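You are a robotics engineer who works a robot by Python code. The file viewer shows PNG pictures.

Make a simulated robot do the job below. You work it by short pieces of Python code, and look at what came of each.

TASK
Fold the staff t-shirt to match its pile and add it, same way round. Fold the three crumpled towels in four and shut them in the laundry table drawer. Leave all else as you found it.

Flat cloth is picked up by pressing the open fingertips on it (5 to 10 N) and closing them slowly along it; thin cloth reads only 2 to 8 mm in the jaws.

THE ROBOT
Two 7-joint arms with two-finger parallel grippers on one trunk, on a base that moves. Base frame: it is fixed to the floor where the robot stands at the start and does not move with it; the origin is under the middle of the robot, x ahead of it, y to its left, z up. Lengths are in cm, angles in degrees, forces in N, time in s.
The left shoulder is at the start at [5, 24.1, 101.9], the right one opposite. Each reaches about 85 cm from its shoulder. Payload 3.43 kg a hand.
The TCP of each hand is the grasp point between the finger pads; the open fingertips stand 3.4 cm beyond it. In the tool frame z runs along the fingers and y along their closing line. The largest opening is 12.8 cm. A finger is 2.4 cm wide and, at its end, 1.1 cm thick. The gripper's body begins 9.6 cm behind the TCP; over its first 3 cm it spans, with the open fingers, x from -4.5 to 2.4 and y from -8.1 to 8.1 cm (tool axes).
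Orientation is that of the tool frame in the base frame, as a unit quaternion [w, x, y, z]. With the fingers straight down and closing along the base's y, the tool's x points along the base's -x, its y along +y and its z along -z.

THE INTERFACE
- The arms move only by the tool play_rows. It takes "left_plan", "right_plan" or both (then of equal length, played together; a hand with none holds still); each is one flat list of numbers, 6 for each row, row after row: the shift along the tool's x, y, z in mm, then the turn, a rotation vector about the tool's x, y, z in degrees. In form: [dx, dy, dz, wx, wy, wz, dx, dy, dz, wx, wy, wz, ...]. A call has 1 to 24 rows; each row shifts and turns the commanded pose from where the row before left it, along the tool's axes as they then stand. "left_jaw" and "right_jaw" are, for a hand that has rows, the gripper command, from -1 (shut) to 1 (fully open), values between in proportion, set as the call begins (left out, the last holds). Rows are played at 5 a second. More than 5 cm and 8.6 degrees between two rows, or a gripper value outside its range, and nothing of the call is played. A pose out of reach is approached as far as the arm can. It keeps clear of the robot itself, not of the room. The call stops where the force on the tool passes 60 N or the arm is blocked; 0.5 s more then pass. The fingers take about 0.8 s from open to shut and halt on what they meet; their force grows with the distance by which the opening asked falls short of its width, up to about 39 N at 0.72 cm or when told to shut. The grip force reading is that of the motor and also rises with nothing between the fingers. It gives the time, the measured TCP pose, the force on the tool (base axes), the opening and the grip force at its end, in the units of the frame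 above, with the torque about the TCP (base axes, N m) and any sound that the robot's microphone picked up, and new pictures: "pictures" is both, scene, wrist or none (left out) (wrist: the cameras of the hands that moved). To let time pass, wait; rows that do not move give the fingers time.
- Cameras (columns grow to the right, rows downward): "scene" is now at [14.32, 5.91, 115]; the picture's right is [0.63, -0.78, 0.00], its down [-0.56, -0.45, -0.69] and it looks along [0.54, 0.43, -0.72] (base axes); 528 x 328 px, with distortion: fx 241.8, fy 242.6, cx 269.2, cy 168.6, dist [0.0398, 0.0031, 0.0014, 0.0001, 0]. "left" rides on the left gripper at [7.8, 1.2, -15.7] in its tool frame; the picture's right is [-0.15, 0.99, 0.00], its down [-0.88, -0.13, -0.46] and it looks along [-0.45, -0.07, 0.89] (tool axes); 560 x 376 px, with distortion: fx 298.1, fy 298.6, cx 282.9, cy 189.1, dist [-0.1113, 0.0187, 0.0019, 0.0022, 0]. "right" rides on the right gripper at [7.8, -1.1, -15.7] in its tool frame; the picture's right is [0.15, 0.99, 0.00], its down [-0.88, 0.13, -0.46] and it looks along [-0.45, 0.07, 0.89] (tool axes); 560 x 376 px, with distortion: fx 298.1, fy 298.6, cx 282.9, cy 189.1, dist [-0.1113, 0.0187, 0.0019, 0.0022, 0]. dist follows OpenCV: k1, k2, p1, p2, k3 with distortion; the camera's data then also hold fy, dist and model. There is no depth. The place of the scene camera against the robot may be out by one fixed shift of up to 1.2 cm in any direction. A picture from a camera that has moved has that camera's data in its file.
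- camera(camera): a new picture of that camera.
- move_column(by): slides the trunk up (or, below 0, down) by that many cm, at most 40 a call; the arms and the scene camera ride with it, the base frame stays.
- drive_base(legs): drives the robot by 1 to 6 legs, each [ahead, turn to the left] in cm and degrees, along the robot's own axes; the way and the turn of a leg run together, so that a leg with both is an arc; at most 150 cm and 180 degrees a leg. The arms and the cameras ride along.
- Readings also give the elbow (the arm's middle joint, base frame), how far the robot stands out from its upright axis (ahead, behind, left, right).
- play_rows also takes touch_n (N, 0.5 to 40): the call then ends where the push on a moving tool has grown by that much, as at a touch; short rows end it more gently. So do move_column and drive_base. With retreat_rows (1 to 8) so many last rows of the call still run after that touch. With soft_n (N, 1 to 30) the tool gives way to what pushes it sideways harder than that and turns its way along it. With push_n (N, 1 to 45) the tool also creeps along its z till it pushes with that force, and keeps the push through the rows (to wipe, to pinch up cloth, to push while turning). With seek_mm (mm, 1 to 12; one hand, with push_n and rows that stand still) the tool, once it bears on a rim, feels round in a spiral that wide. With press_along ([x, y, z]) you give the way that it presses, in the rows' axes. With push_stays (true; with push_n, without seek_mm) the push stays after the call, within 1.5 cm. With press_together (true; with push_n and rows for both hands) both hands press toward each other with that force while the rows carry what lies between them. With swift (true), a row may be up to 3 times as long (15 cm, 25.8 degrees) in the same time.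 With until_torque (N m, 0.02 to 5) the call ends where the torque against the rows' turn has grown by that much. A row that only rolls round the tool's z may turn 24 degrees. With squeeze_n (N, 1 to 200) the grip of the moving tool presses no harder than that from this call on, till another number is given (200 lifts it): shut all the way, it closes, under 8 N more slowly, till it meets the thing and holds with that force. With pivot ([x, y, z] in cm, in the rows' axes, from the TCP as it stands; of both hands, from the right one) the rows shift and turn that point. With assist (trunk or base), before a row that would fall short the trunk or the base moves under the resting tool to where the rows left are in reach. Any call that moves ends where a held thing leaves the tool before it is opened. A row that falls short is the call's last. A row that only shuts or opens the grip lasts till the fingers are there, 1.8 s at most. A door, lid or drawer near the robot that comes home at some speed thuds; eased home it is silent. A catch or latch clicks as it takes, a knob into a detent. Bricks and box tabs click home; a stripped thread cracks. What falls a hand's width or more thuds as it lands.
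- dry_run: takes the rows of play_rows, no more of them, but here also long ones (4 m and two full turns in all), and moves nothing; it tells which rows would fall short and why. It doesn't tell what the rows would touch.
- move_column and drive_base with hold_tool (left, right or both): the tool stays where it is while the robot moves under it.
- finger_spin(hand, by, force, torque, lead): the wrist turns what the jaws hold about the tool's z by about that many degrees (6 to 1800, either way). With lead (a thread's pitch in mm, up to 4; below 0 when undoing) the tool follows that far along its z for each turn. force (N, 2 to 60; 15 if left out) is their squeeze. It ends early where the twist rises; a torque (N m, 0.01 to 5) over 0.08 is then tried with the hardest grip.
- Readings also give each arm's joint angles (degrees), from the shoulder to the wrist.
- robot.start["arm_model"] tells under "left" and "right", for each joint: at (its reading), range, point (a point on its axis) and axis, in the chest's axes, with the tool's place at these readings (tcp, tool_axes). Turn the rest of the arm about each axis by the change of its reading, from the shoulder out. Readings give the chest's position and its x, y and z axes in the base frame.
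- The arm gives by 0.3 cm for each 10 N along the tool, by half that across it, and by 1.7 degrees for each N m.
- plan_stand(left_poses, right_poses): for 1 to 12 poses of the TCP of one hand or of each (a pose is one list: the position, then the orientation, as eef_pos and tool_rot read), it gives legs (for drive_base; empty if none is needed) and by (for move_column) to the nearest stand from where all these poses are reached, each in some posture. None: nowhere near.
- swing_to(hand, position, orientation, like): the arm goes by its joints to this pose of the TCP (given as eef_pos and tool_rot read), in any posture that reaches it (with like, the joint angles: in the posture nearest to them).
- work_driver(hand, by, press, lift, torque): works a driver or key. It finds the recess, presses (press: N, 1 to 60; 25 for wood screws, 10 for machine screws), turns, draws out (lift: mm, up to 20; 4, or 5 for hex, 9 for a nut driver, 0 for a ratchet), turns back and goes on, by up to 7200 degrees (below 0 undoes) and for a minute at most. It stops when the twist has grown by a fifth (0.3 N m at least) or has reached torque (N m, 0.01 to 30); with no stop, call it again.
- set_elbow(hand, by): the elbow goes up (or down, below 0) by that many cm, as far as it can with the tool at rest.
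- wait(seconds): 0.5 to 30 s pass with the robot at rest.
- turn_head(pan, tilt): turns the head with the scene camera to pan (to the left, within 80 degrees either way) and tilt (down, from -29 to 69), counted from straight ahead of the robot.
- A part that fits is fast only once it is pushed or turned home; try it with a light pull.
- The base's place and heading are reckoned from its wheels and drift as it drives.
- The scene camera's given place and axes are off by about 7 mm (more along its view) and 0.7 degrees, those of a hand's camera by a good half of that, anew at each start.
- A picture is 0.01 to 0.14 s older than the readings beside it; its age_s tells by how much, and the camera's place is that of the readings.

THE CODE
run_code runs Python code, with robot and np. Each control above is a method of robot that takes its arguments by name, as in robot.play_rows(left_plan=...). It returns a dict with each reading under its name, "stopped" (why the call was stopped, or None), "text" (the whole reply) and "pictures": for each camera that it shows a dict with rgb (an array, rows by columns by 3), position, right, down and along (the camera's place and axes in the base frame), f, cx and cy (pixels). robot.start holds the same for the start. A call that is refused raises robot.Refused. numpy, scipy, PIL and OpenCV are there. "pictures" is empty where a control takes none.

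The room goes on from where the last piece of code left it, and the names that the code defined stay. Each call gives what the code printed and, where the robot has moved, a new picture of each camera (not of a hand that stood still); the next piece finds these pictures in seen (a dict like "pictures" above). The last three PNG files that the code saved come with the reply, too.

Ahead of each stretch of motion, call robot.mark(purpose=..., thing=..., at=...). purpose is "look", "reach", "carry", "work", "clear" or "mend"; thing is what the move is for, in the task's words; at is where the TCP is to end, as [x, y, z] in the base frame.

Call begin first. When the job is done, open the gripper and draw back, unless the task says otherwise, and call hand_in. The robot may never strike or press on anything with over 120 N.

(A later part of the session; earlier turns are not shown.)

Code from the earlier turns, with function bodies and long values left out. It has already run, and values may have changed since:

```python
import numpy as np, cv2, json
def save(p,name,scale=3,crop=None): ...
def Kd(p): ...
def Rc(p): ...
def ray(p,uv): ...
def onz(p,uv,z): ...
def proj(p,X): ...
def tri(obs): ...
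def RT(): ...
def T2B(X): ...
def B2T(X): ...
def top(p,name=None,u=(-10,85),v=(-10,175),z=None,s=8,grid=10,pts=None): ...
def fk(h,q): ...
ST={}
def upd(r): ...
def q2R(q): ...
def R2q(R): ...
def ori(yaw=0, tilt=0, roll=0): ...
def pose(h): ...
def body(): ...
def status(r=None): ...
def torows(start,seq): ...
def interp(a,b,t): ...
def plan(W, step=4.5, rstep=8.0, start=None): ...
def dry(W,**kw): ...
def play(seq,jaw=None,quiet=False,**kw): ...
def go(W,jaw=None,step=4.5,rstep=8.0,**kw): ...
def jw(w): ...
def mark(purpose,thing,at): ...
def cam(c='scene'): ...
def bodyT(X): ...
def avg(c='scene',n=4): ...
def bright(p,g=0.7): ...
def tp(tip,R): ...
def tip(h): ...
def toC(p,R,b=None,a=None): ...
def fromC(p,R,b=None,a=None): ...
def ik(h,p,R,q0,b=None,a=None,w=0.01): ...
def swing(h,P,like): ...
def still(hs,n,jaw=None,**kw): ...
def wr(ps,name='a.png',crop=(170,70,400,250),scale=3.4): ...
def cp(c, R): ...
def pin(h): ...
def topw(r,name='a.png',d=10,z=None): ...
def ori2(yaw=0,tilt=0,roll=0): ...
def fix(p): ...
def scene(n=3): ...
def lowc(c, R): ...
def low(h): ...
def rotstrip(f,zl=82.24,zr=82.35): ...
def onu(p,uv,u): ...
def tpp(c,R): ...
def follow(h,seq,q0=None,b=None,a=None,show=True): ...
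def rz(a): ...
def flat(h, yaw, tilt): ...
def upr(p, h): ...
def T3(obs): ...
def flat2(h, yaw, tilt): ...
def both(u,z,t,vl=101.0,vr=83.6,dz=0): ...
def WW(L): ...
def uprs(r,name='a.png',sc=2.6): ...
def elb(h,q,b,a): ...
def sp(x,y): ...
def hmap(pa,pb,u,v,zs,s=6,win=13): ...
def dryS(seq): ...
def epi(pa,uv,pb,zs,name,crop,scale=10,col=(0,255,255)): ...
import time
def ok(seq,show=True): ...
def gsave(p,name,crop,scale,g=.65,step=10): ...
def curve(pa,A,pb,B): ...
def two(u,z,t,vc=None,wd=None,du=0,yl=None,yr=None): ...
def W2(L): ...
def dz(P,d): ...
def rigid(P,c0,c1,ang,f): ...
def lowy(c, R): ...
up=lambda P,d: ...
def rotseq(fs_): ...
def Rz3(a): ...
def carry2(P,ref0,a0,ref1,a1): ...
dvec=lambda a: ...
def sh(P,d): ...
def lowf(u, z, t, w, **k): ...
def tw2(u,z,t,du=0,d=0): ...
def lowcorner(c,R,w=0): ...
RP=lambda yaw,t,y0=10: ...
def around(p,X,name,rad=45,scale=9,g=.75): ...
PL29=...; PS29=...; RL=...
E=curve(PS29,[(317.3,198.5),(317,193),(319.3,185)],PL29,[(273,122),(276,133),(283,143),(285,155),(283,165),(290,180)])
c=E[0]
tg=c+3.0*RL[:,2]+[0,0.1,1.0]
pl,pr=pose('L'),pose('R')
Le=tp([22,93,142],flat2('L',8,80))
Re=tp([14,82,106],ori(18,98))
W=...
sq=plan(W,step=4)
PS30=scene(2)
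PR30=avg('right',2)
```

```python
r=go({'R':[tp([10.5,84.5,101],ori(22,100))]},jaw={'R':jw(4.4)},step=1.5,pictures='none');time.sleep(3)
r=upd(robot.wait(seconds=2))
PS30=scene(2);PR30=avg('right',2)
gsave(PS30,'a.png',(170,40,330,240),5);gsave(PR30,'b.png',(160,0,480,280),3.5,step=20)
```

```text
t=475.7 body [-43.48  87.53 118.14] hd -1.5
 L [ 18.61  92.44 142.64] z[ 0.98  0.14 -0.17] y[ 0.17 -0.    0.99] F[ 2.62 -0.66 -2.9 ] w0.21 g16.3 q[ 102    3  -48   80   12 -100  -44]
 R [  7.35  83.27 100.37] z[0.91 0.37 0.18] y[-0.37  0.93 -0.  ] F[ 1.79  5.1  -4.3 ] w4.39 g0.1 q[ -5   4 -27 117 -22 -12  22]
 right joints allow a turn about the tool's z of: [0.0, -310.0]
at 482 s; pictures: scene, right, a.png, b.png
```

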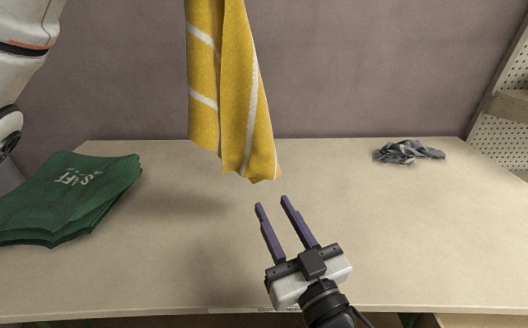

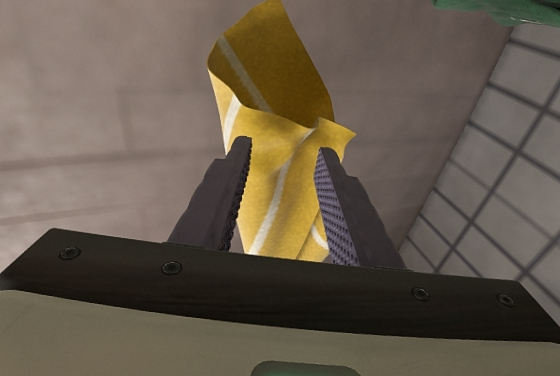

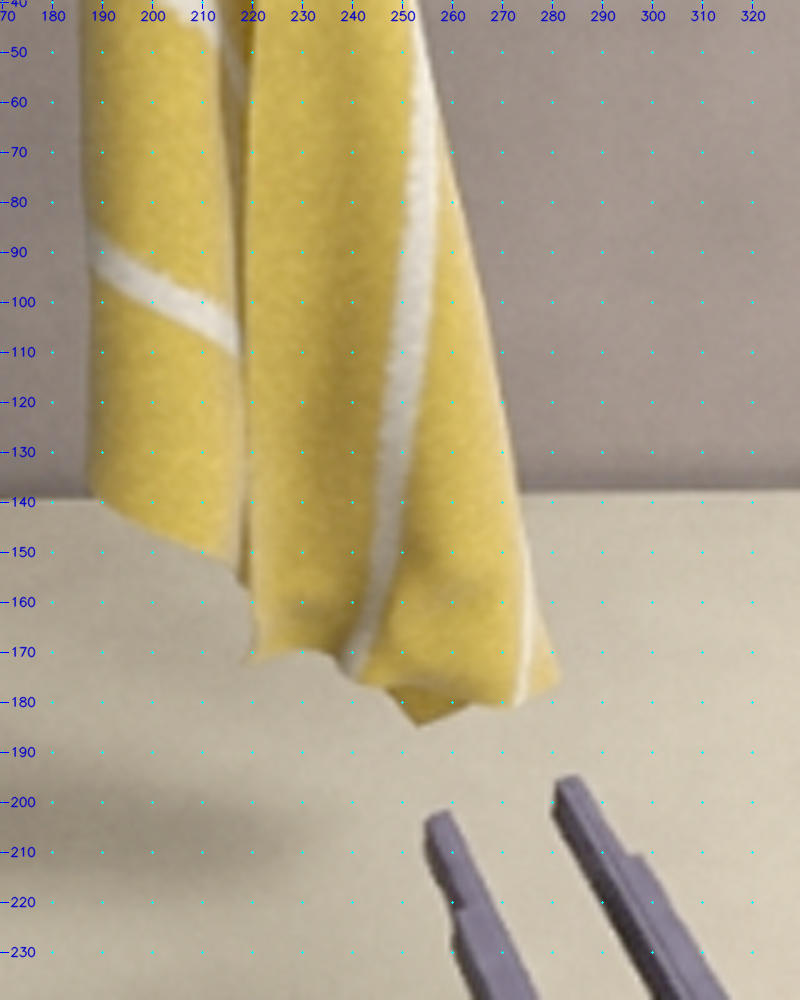

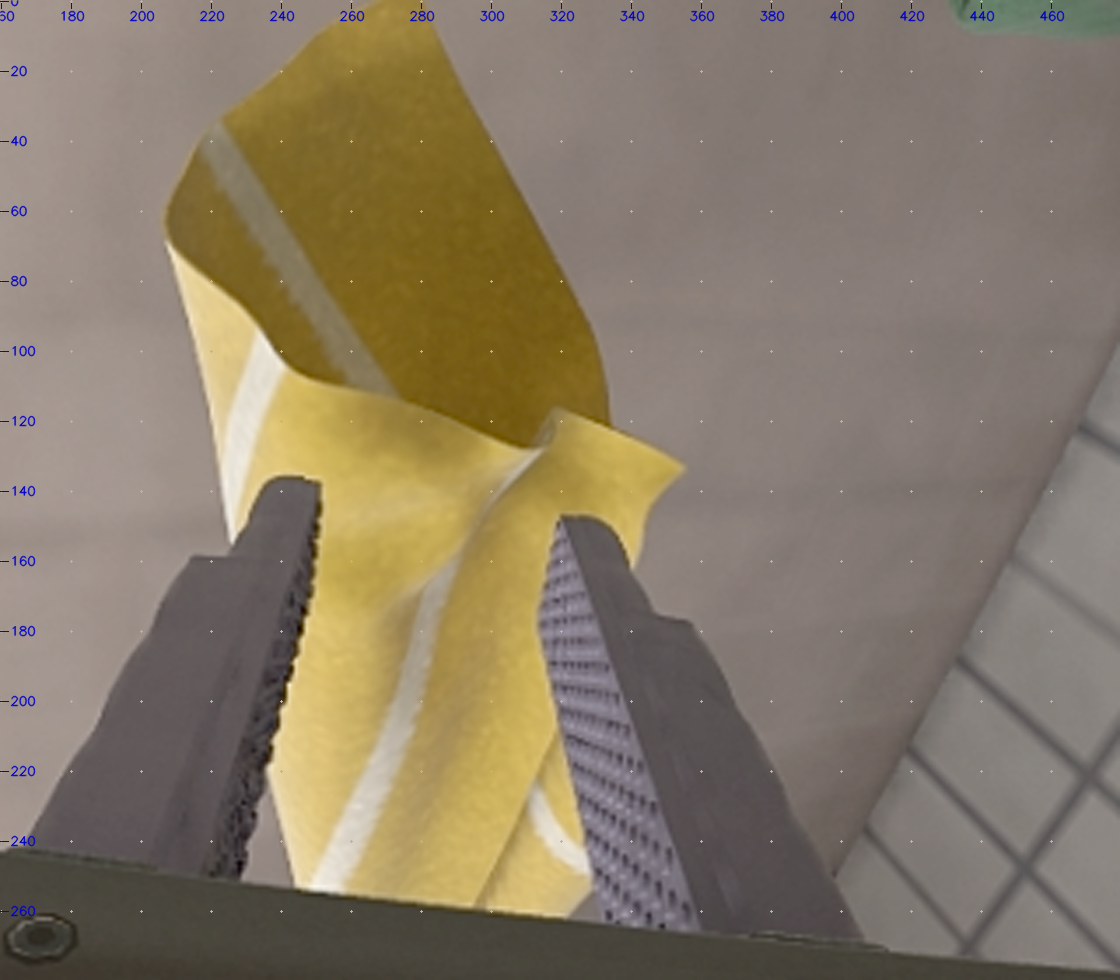

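```python
print(T3([(PS30,(218,172)),(PR30,(355,133))]),T3([(PS30,(240,175)),(PR30,(312,128))]),T3([(PS30,(231,169.5)),(PR30,(319,116))]))
R1=flat2('L',22,80)
cand=[R1@rz(s*65) for s in (1,-1)];R1=min(cand,key=lambda R:R[2,0]);print(R1[:,0])
sq=plan({'L':[tp([20,96,142],R1)]},step=2,rstep=5)
print(follow('L',sq['L'],show=False))
if ok(sq):
    mark('work','turn yellow towel',sq['L'][-1][0])
    r=play(sq,pictures='none');time.sleep(3)
    PS30=scene(2);PR30=avg('right',2)
    gsave(PS30,'a.png',(160,40,320,240),5);gsave(PR30,'b.png',(160,0,480,280),3.5,step=20)
```

```text
(array([ 18.14,  95.91, 102.98]), [0.04, 0.04]) (array([ 18.16,  90.9 , 102.23]), [0.29, 0.29]) (array([ 20.67,  93.06, 102.12]), [0.43, 0.43])
[-0.31  0.39 -0.87]
(array([  97.28,   -7.9 ,  -39.31,   75.98,  -13.76, -109.  ,   11.5 ]), 0.0013450677690370176)
DRY(14): every row is in reach
t=485.2 body [-43.48  87.53 118.12] hd -1.5
 L [ 16.89  94.73 142.57] z[ 0.91  0.37 -0.16] y[-0.26  0.84  0.47] F[ 3.56 -2.08 -2.1 ] w0.21 g16.0 q[  98   -7  -40   76  -13 -109   12]
 R [  7.39  83.24 100.37] z[0.91 0.37 0.18] y[-0.37  0.93 -0.  ] F[ 1.73  5.23 -5.1 ] w4.39 g0.1 q[ -4   4 -27 117 -22 -12  22]
 left joints allow a turn about the tool's z of: [220.0, -80.0]
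at 487 s; pictures: scene, left, a.png, b.png
```

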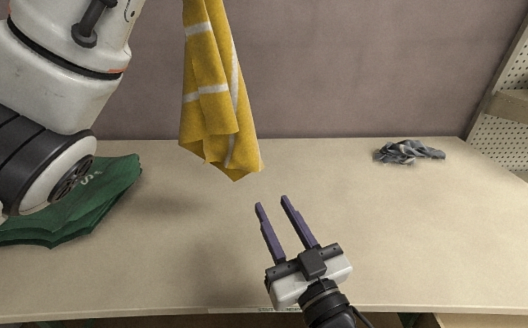

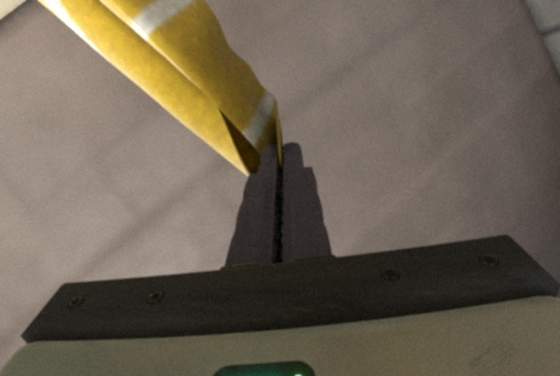

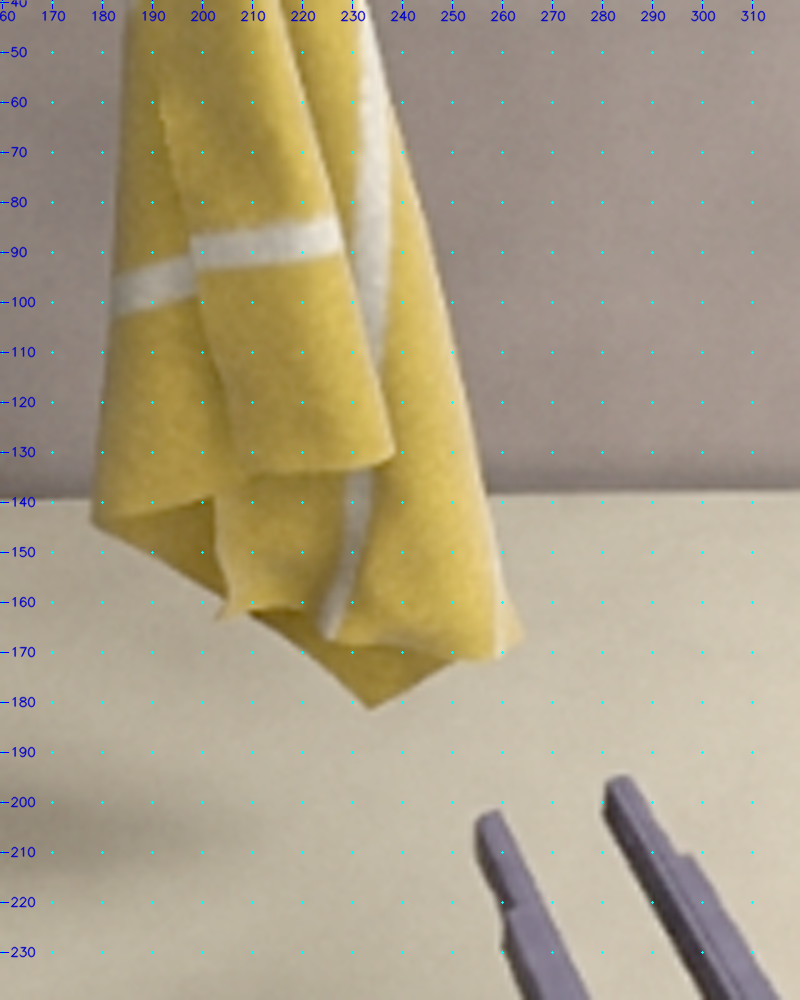

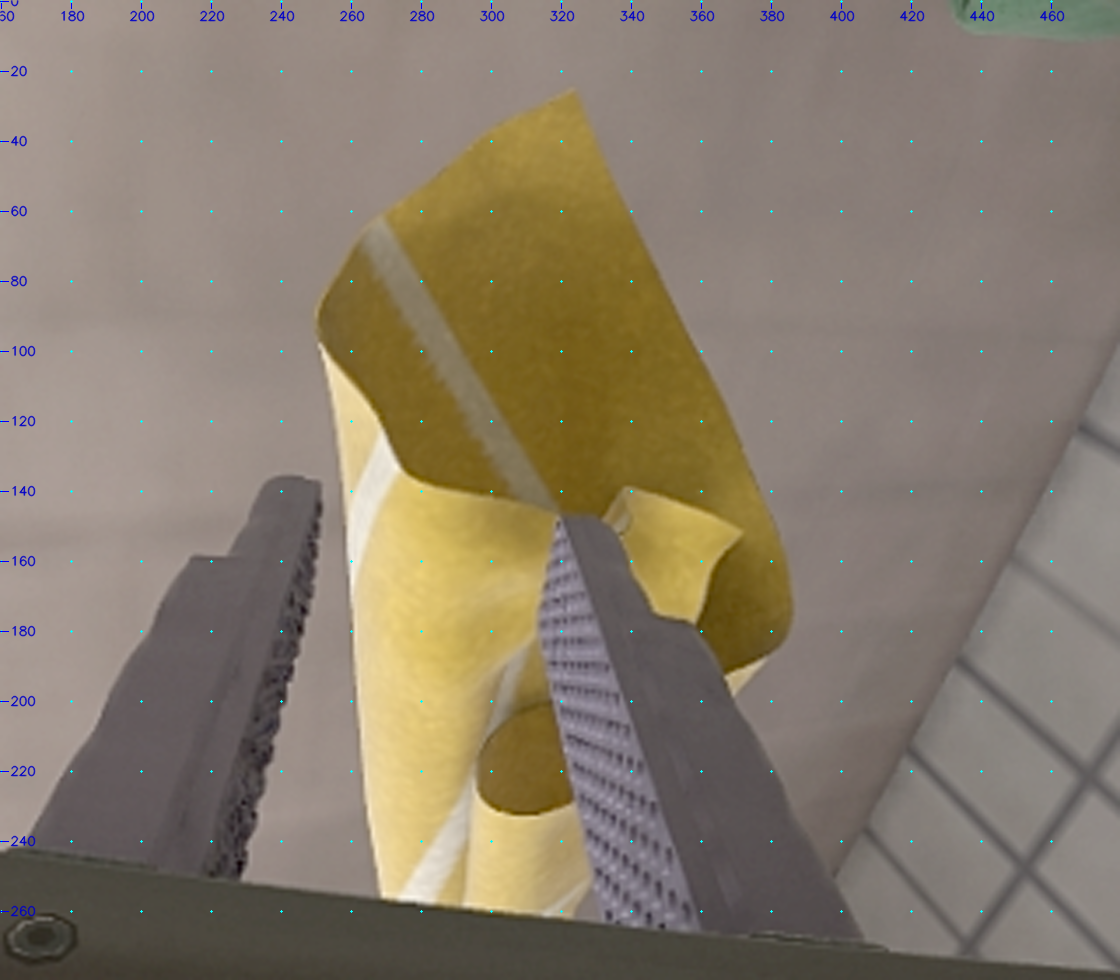

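```python
r=upd(robot.wait(seconds=1.5));PS30=scene(2);PR30=avg('right',2)
gsave(PS30,'a.png',(185,125,275,195),11,step=5);gsave(PR30,'b.png',(290,110,400,210),9,step=5)
c,e=T3([(PS30,(203,164)),(PR30,(371,152))]);print(c,e,T3([(PS30,(216,161)),(PR30,(339,139))]))
for yw in (-20,-12,-5,3):
    RR=ori(yw,104);tg=c+2.4*RR[:,2]+[0,-.6,1.0]
    sq=plan({'R':[tp(tg-6*RR[:,2],RR),tp(tg,RR)]},step=3);print(yw,follow('R',sq['R'],show=False));ok(sq)
```

```text
[ 17.85  98.74 105.32] [0.08, 0.08] (array([ 20.22,  96.09, 104.79]), [0.46, 0.46])
-20 (array([ 61.89, -21.  , -89.9 ,  55.67, -40.76, -95.67,  94.42]), 2.4682086220876602)
DRY(9): right hand would fall short: row 6, 7, 8, 9 (row 6: the arm would meet the robot's body; short by 1.1 cm and 3.0 degrees; no clear posture reaches the last pose from here; it does with the tool turned by [-4.0, 22.0, 21.0] degrees about the base axes; with assist the robot looks for a place from which the rows are in reach)
-12 (array([ 47.02, -21.  , -69.83,  59.15, -66.14, -79.58,  87.39]), 0.13424490775980702)
DRY(8): right hand would fall short: row 6, 7, 8 (row 6: the arm would meet the robot's body; short by 1.7 cm and 3.0 degrees; no clear posture reaches the last pose from here; it does with the tool turned by [-3.0, 10.0, 10.0] degrees about the base axes; with assist the robot looks for a place from which the rows are in reach)
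-5 (array([ 33.42, -21.  , -54.06,  68.36, -82.35, -60.72,  81.84]), 0.13948053109077457)
DRY(8): every row is in reach
3 (array([ 24.72, -21.  , -44.59,  76.44, -87.5 , -43.23,  78.13]), 0.1254808994404821)
DRY(8): every row is in reach
at 488 s; pictures: scene, a.png, b.png
```

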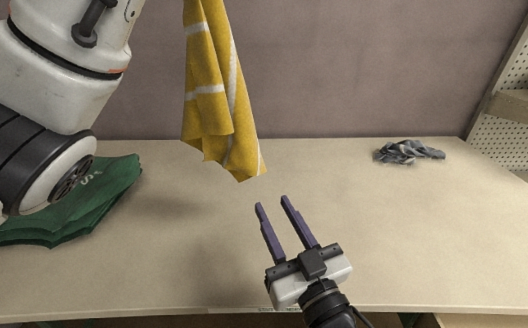

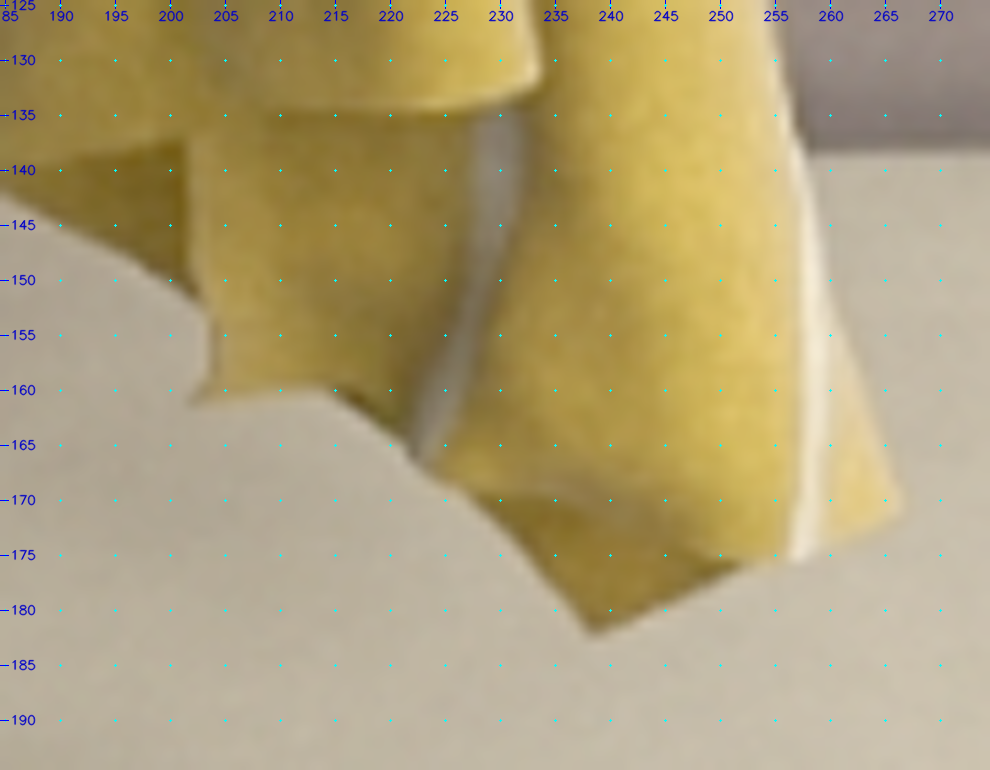

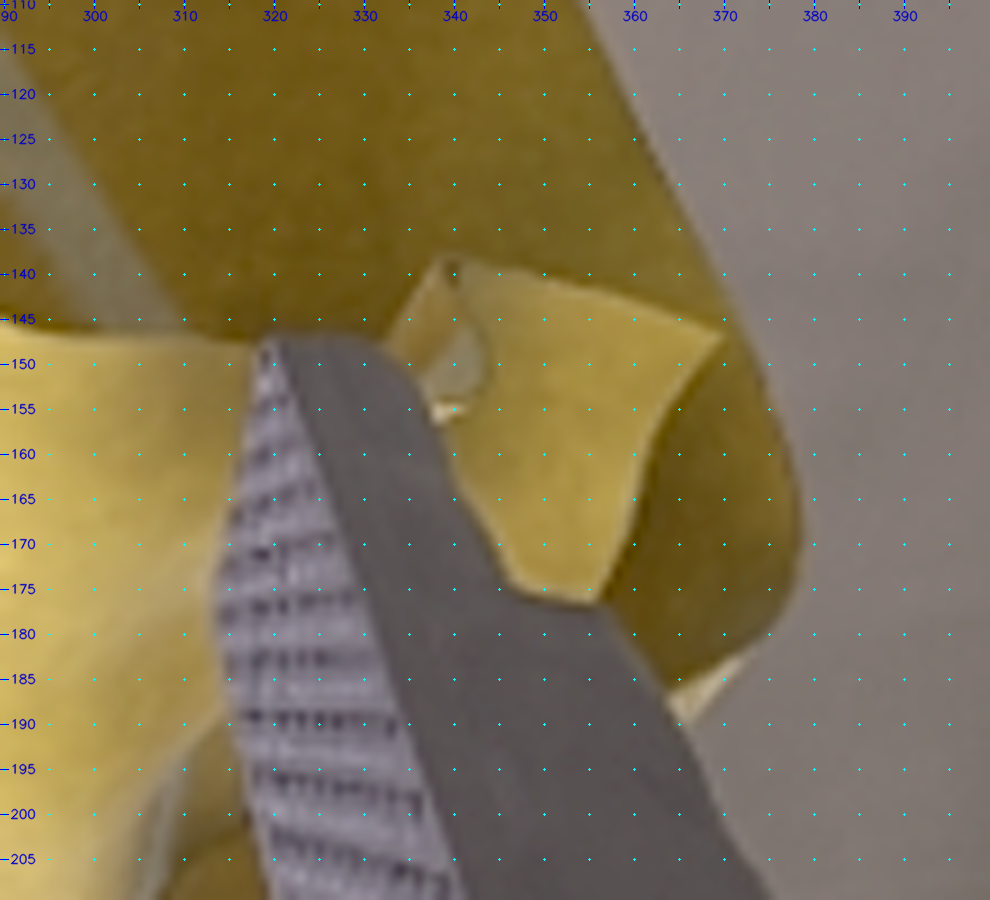

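```python
c,e=T3([(PS30,(202,161.3)),(PR30,(370,147))]);print(c,e,T3([(PS30,(214,160)),(PR30,(339,138))]),T3([(PS30,(204,153)),(PR30,(360,165))]))
RR=ori(-5,104);tg=c+2.4*RR[:,2]+[0,-.6,0.9]
sq=plan({'R':[tp(tg-5.5*RR[:,2],RR)]},step=3)
if ok(sq):
    mark('reach','second corner of yellow towel',tg)
    r=play(sq,jaw={'R':jw(4.0)},pictures='none')
    PS31=scene(2);PR31=avg('right',2)
    gsave(PS31,'a.png',(170,125,260,205),11,step=5);gsave(PR31,'b.png',(200,70,370,230),6)
```

```text
[ 18.89  99.23 105.31] [0.01, 0.01] (array([ 20.62,  96.49, 104.88]), [0.58, 0.58]) (array([ 18.58,  98.4 , 107.56]), [0.01, 0.01])
DRY(6): every row is in reach
t=492.2 body [-43.48  87.52 118.12] hd -1.5
 L [ 16.89  94.8  142.55] z[ 0.92  0.37 -0.16] y[-0.26  0.84  0.47] F[ 2.83 -2.07 -1.7 ] w0.21 g15.8 q[  97   -7  -40   77  -12 -109   12]
 R [ 12.72  99.17 104.65] z[ 0.97 -0.09  0.24] y[ 0.09  1.   -0.  ] F[ 2.81  4.29 -6.6 ] w3.99 g0.0 q[ 52 -14 -86  72 -53 -88  89]
 right joints allow a turn about the tool's z of: [0.0, -160.0]
at 492 s; pictures: scene, right, a.png, b.png
```

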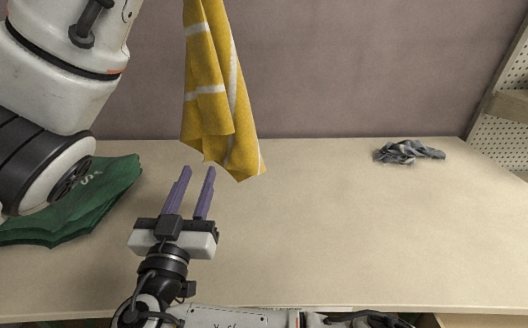

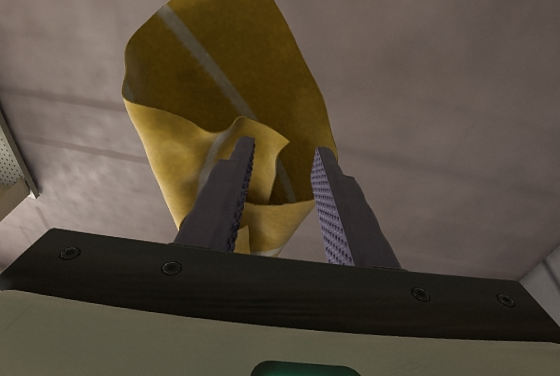

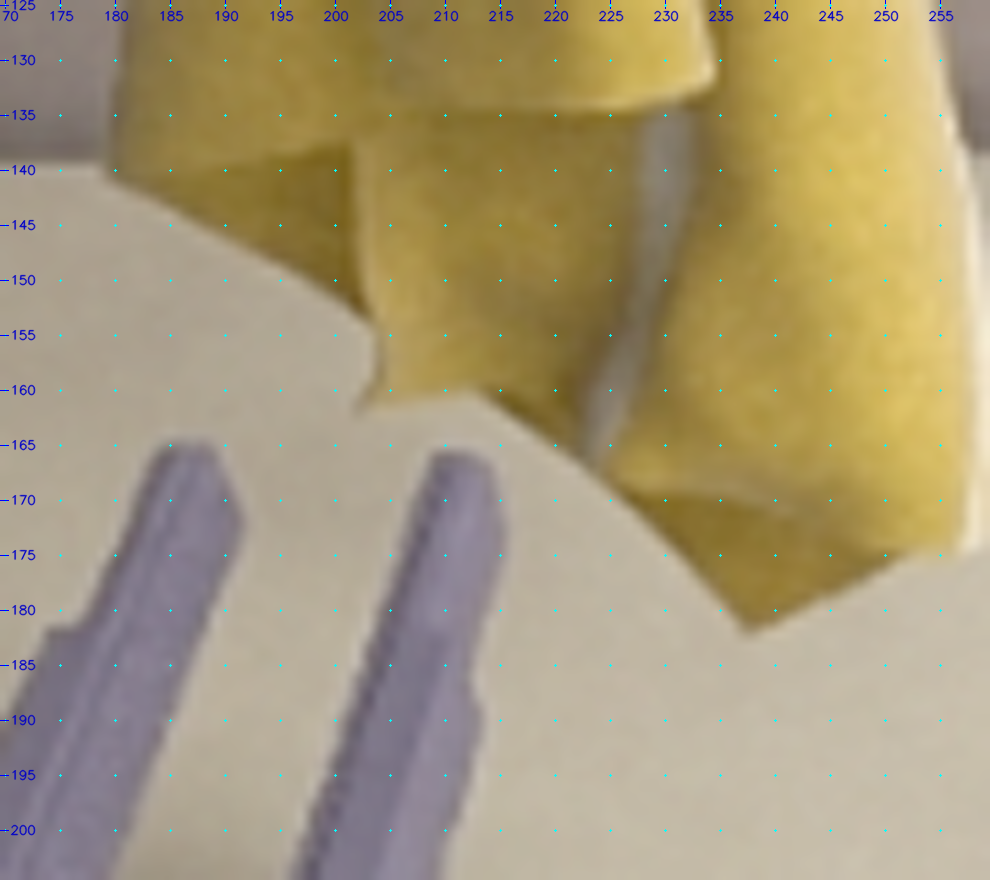

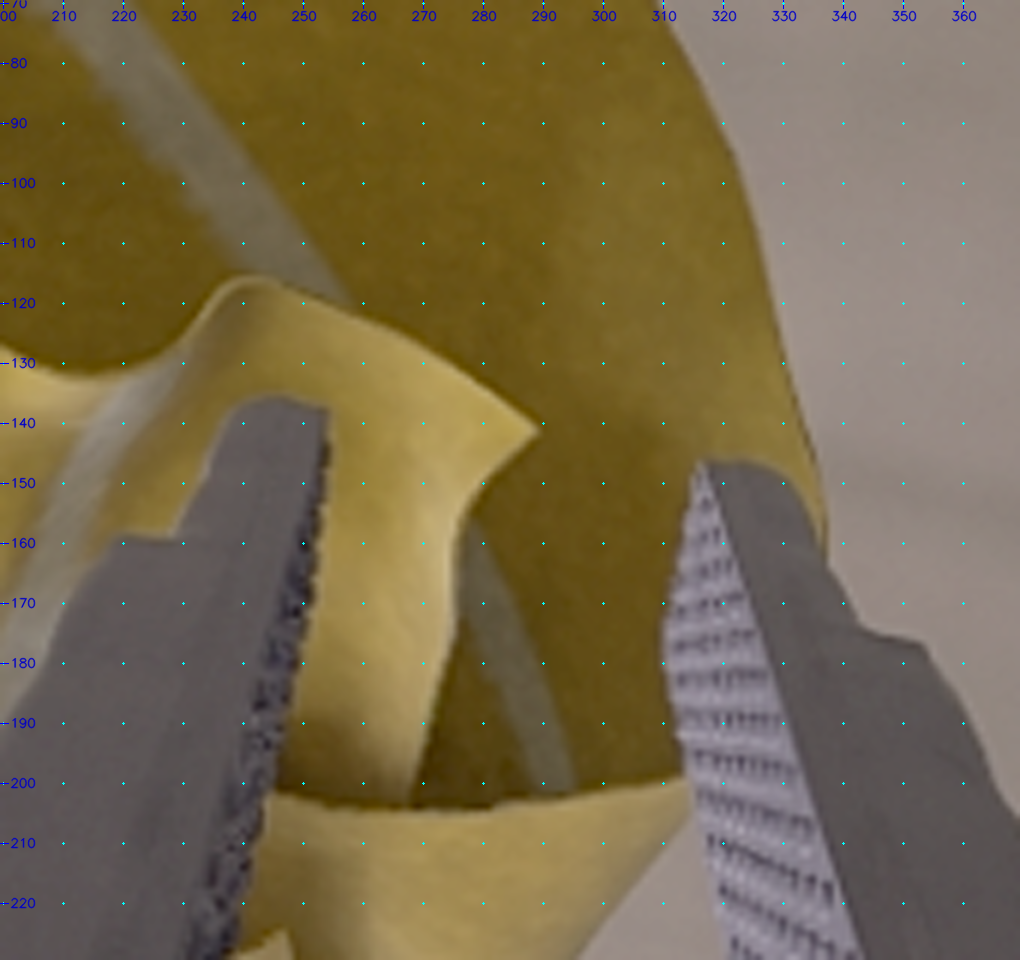

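```python
c,e=T3([(PS31,(202,162)),(PR31,(289,141)),(PR30,(370,147))]);print(c,e)
vl,e=T3([(PR31,(243,116)),(PR30,(339,138))]);print(vl,e)
tg=np.array([c[0]+2.5,c[1]-1.35,c[2]+1.35]);print(tg)
sq=plan({'R':[tp(tg-2.6*RR[:,2]+[0,.2,0],RR),tp(tg,RR)]},step=1.6)
if ok(sq):
    r=play(sq,pictures='none')
    p1=avg('right',1);s1=scene(1)
    mark('work','second corner of yellow towel',pose('R')[0])
    r=still('R',11,jaw=-1,squeeze_n=16,pictures='none')
    if ST['right_grip_force']<8: r=still('R',2,jaw=-1,pictures='none')
    wr([p1,avg('right',1)],'a.png',crop=(200,60,380,240),scale=4);wr([s1,scene(1)],'b.png',crop=(175,120,245,200),scale=9)
```

```text
[ 18.71  99.04 105.19] [0.17, 0.18, 0.0]
[ 19.58  95.05 104.3 ] [0.03, 0.03]
[ 21.21  97.69 106.54]
DRY(4): every row is in reach
t=493.6 body [-43.48  87.53 118.12] hd -1.5
 L [ 16.89  94.79 142.56] z[ 0.92  0.37 -0.16] y[-0.26  0.84  0.47] F[ 3.1  -1.52 -1.5 ] w0.21 g16.1 q[  97   -7  -40   77  -12 -109   12]
 R [ 17.96  97.94 105.68] z[ 0.97 -0.08  0.24] y[0.08 1.   0.  ] F[ 3.73  5.68 -6.1 ] w3.99 g0.1 q[ 55 -13 -82  65 -52 -80  93]
 right joints allow a turn about the tool's z of: [30.0, -200.0]
t=498.8 body [-43.48  87.53 118.12] hd -1.5
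 L [ 16.89  94.79 142.56] z[ 0.92  0.37 -0.16] y[-0.26  0.84  0.47] F[ 3.29 -1.58 -1.4 ] w0.21 g15.9 q[  97   -7  -40   77  -12 -109   12]
 R [ 17.93  97.96 105.65] z[ 0.97 -0.08  0.24] y[0.08 1.   0.  ] F[ 3.9   5.53 -6.1 ] w0.19 g15.8 q[ 55 -13 -82  66 -52 -80  93]
 right joints allow a turn about the tool's z of: [30.0, -200.0]
at 499 s; pictures: scene, right, a.png, b.png
```

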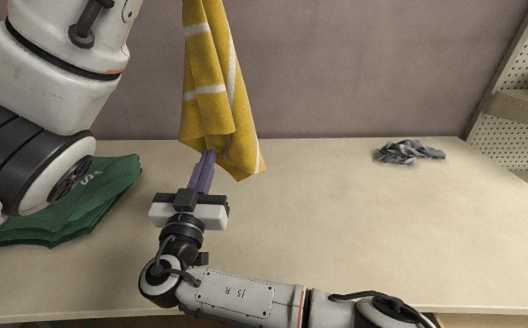

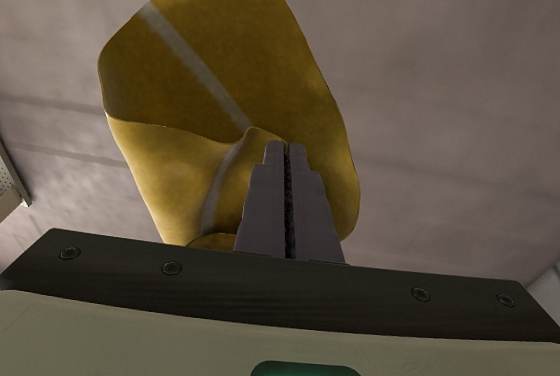

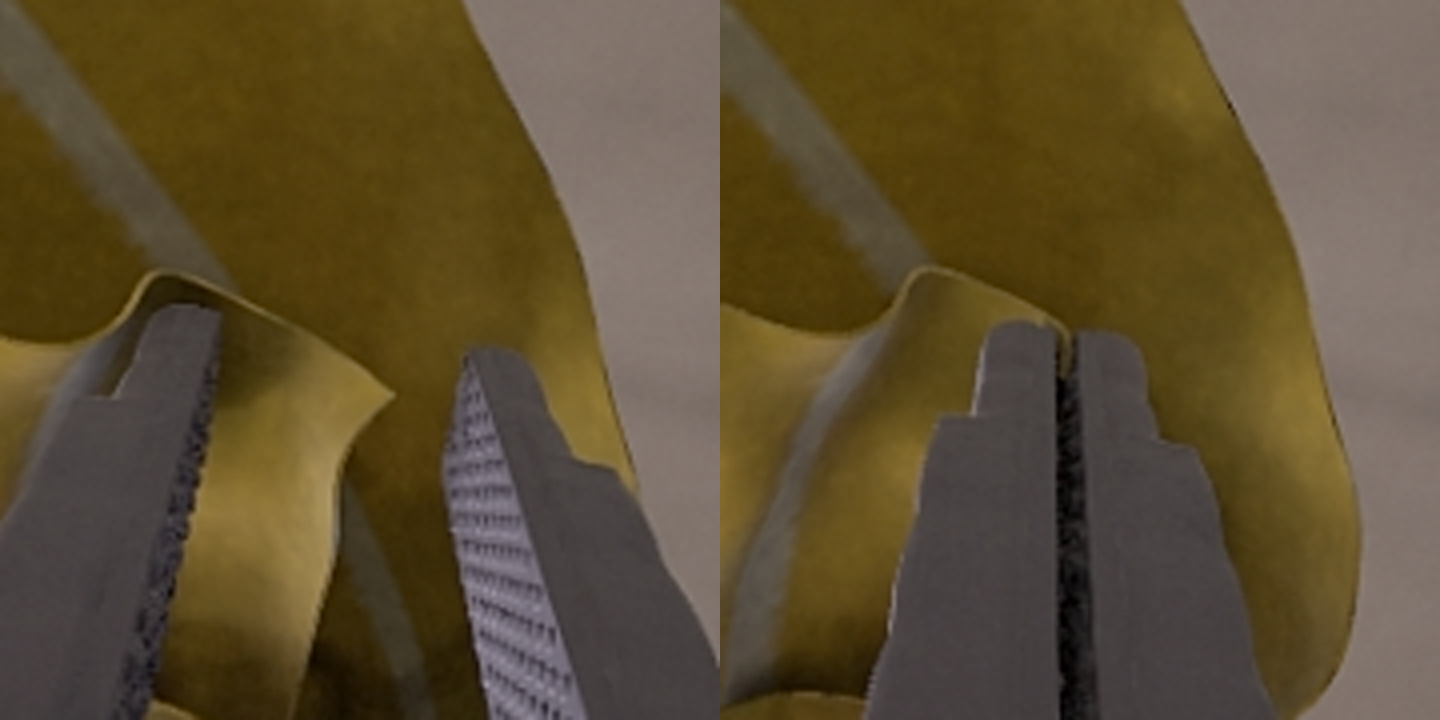

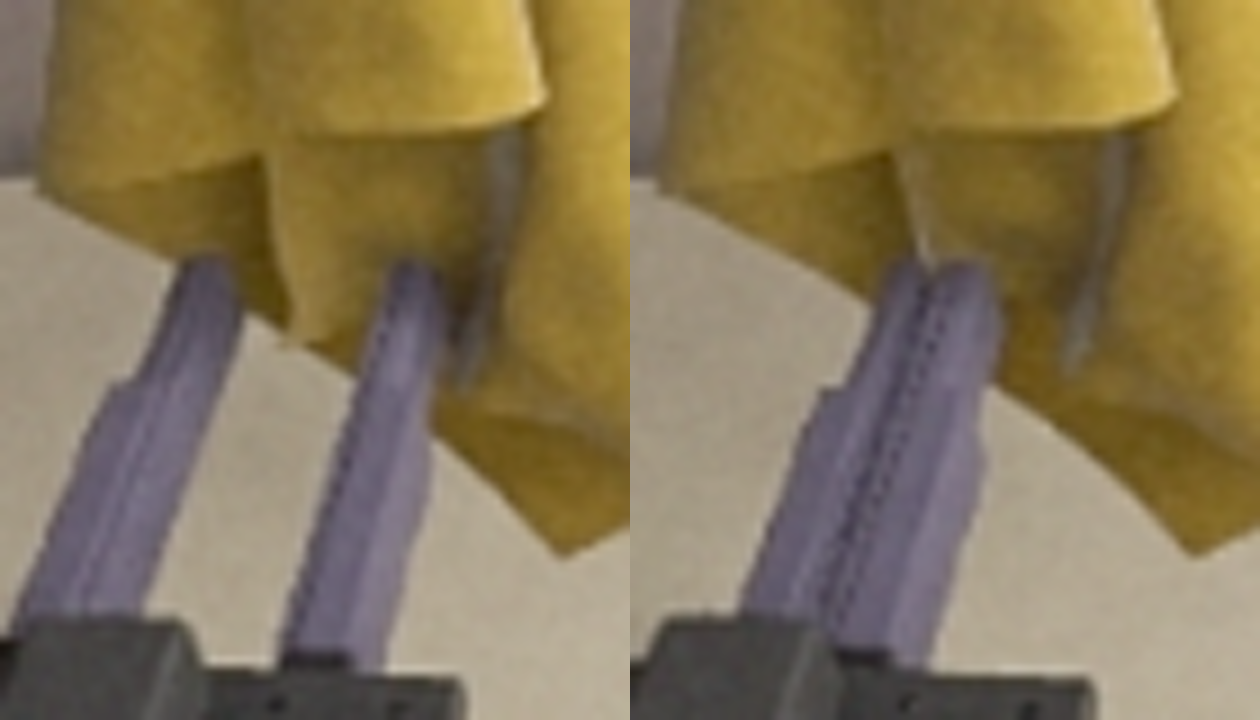

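```python
print(np.linalg.norm(tip('L')-tip('R')))
VC=87.5;WD=36.5;YL_=-27;YR_=22
pl,pr=pose('L'),pose('R');T_=two(14,126,65)
W={'L':[tp([19,100,138],interp(pl,T_[0],.45)[1]),tp([17,104,132],interp(pl,T_[0],.8)[1]),T_[0]],
   'R':[tp([14,86,110],interp(pr,T_[1],.35)[1]),tp([13,75,117],interp(pr,T_[1],.7)[1]),T_[1]]}
sq=plan(W,step=3.5)
print([round(float(np.linalg.norm(a[0]+3.4*a[1][:,2]-b[0]-3.4*b[1][:,2])),1) for a,b in zip(sq['L'],sq['R'])])
for h in 'LR': print(follow(h,sq[h],show=False))
if ok(sq):
    mark('work','spread yellow towel',T_[0][0])
    r=play(sq,pictures='none');r=upd(robot.turn_head(pan=0,tilt=40));time.sleep(2)
    PS32=scene(2);PL32=avg('left',2);PR32=avg('right',2)
    gsave(PS32,'a.png',(110,10,420,220),4.2);gsave(PL32,'b.png',(10,50,310,290),3.6,step=20);gsave(PR32,'c.png',(260,20,560,260),3.6,step=20)
```

```text
35.59512307813935
[34.1, 32.9, 32.1, 31.7, 31.7, 30.9, 30.6, 30.9, 31.6, 32.9, 33.0, 33.6, 34.8, 36.5]
(array([ 63.88,  35.93, -10.  , 116.16,  59.67, -93.03, -62.35]), 0.004686711891169501)
(array([114.04,  61.67, -81.48, 115.79,  75.54, -55.1 , -40.44]), 0.016733841432395404)
DRY(14): every row is in reach
t=502.1 body [-43.48  87.53 118.27] hd -1.5
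 L [ 11.19 107.25 127.3 ] z[ 0.81 -0.45 -0.38] y[0.43 0.   0.9 ] F[ 3.12 -0.38 -1.4 ] w0.21 g15.9 q[ 64  37 -11 116  60 -92 -62]
 R [ 10.94  68.   127.34] z[ 0.84  0.37 -0.39] y[-0.42  0.01 -0.91] F[ 2.5   3.23 -6.6 ] w0.19 g15.9 q[114  62 -81 117  74 -55 -38]
 left joints allow a turn about the tool's z of: [120.0, -250.0] | right joints allow a turn about the tool's z of: [210.0, -130.0]
at 506 s; pictures: scene, right, left, a.png, b.png, c.png
```

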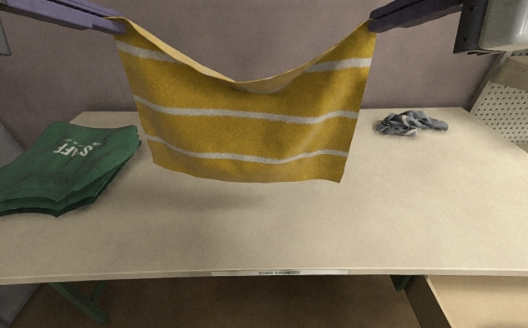

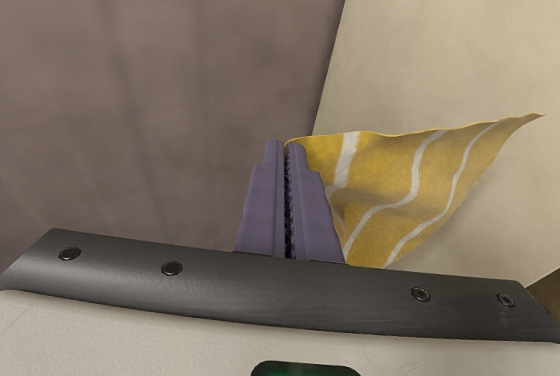

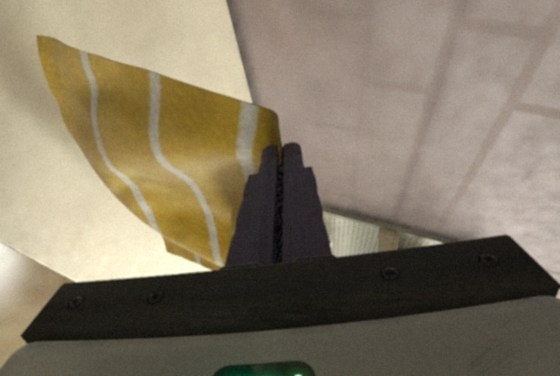

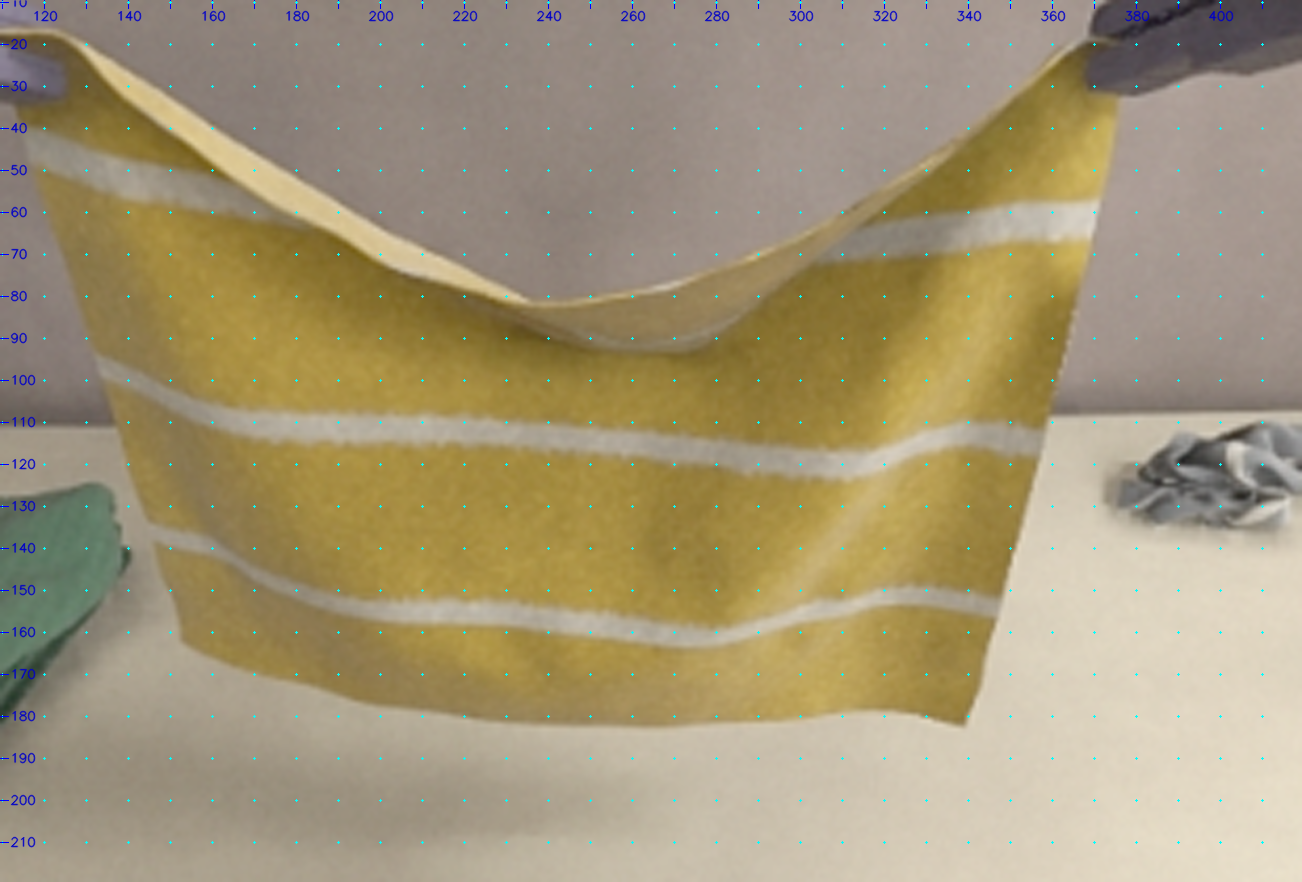

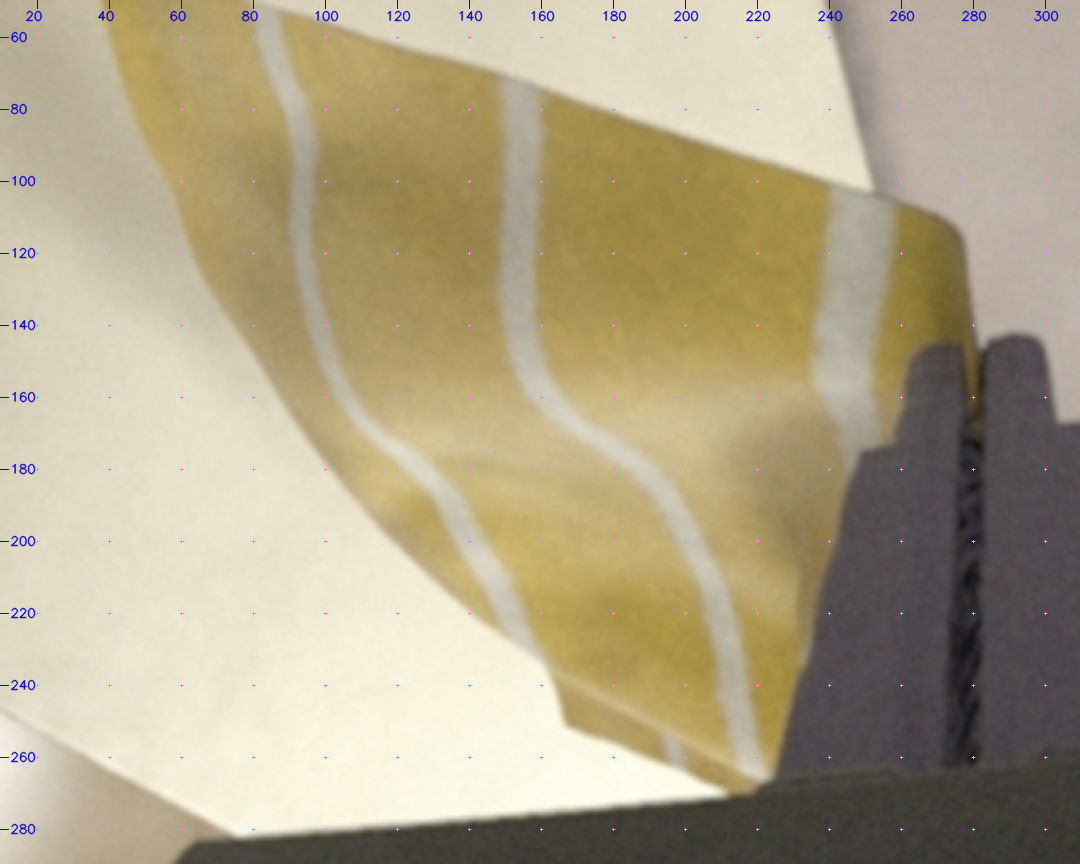

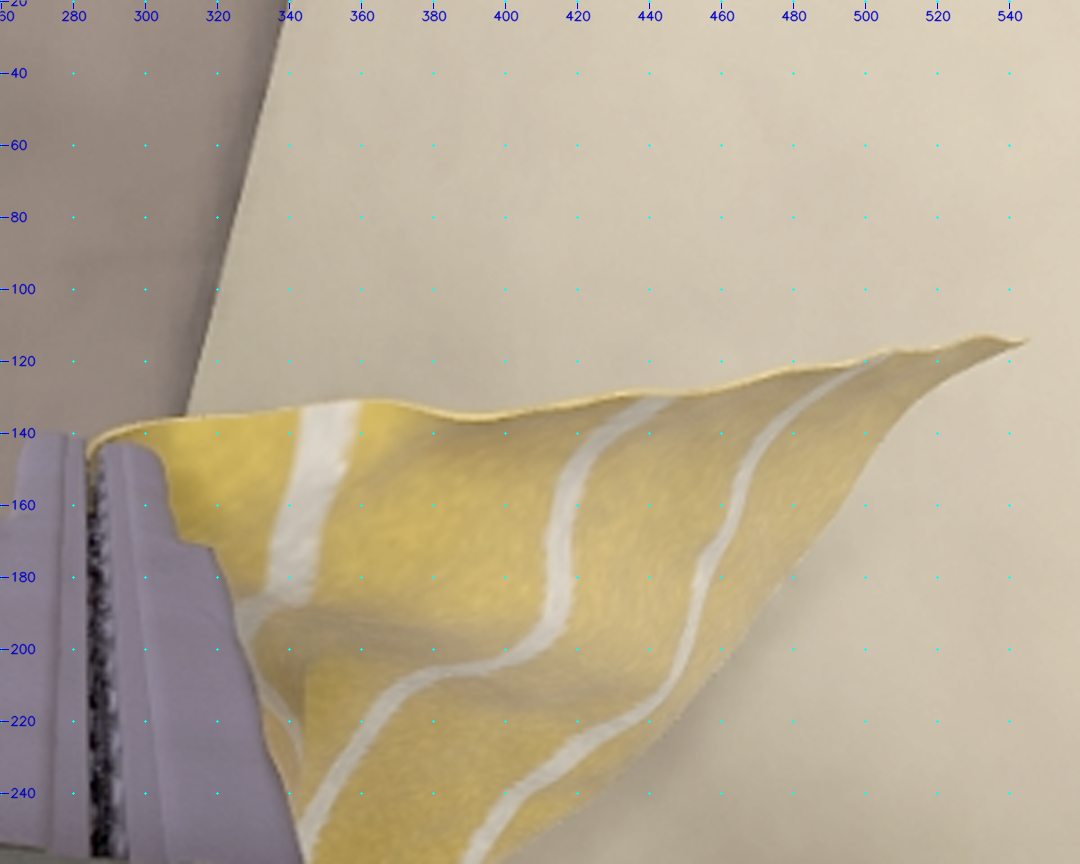

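```python
for n,o in [('L1',[(PS32,(116.5,44)),(PL32,(249,103))]),('L2',[(PS32,(133,96)),(PL32,(155,72))]),('L3',[(PS32,(145,136)),(PL32,(84,52))]),('L4',[(PS32,(153,162.5)),(PL32,(38,36))]),
            ('R1',[(PS32,(370,62)),(PR32,(351,131))]),('R2',[(PS32,(358,115)),(PR32,(444,129))]),('R3',[(PS32,(347.5,154)),(PR32,(507,117))]),('R4',[(PS32,(339.5,182.5)),(PR32,(545,114))])]:
    print(n,*T3(o))
print(tip('L'),tip('R'))
print(onu(PS32,[(240,82),(265,93)],13))
```

```text
L1 [ 16.42 108.63 122.65] [0.15, 0.15]
L2 [ 17.39 109.72 113.81] [0.16, 0.16]
L3 [ 18.18 110.79 104.76] [0.21, 0.21]
L4 [ 19.22 111.9   96.82] [0.21, 0.21]
R1 [ 15.04  68.21 120.1 ] [0.03, 0.03]
R2 [ 13.76  68.36 111.27] [0.08, 0.08]
R3 [ 13.91  68.26 102.2 ] [0.19, 0.19]
R4 [13.78 68.59 94.35] [0.05, 0.05]
[ 13.97 105.73 126.02] [ 13.84  69.27 125.97]
[[ 13.    89.51 117.88]
 [ 13.    85.46 116.02]]
at 506 s; pictures: none, as the robot has not moved
```

```python
WD=40.8;VC=87.0
L1=[tw2(9,117,58,0,-.95),tw2(13,112,56,0,-.95),tw2(22,104,55,-.3,-.8),tw2(29,98.5,55,-.5,-.6),tw2(34.2,95.5,55,-.7,-.5)]
sq=plan(W2(L1),step=[4,3,3,2.5,2])
for h in 'LR': print(follow(h,sq[h],show=False))
if ok(sq):
    mark('work','lay and fold yellow towel',L1[-1][0][0])
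    r=play(sq,pictures='none')
    PS33=scene(2);top(bright(PS33,.8),'b.png',u=(-8,50),v=(55,120),s=14,grid=5,z=82.2)
```

```text
(array([  47.73,   22.55,  -16.68,   66.76,   55.  ,  -55.83, -100.8 ]), 0.0046743963557955535)
(array([ 81.95,  35.84, -90.65,  61.39,  90.76, -24.35, -79.93]), 0.013579618691891568)
DRY(19): every row is in reach
t=510.1 body [-43.48  87.53 118.23] hd -1.5
 L [ 31.15 108.83  96.78] z[ 0.73 -0.46 -0.51] y[ 0.57 -0.01  0.82] F[ 1.48 -1.37 -1.1 ] w0.21 g16.2 q[  49   23  -18   66   57  -55 -102]
 R [32.27 65.31 97.78] z[ 0.76  0.38 -0.53] y[-0.57 -0.   -0.82] F[ 2.55  2.69 -3.1 ] w0.19 g15.9 q[ 83  36 -93  62  92 -23 -79]
 left joints allow a turn about the tool's z of: [80.0, -310.0] | right joints allow a turn about the tool's z of: [290.0, -90.0]
at 511 s; pictures: scene, right, left, b.png
```

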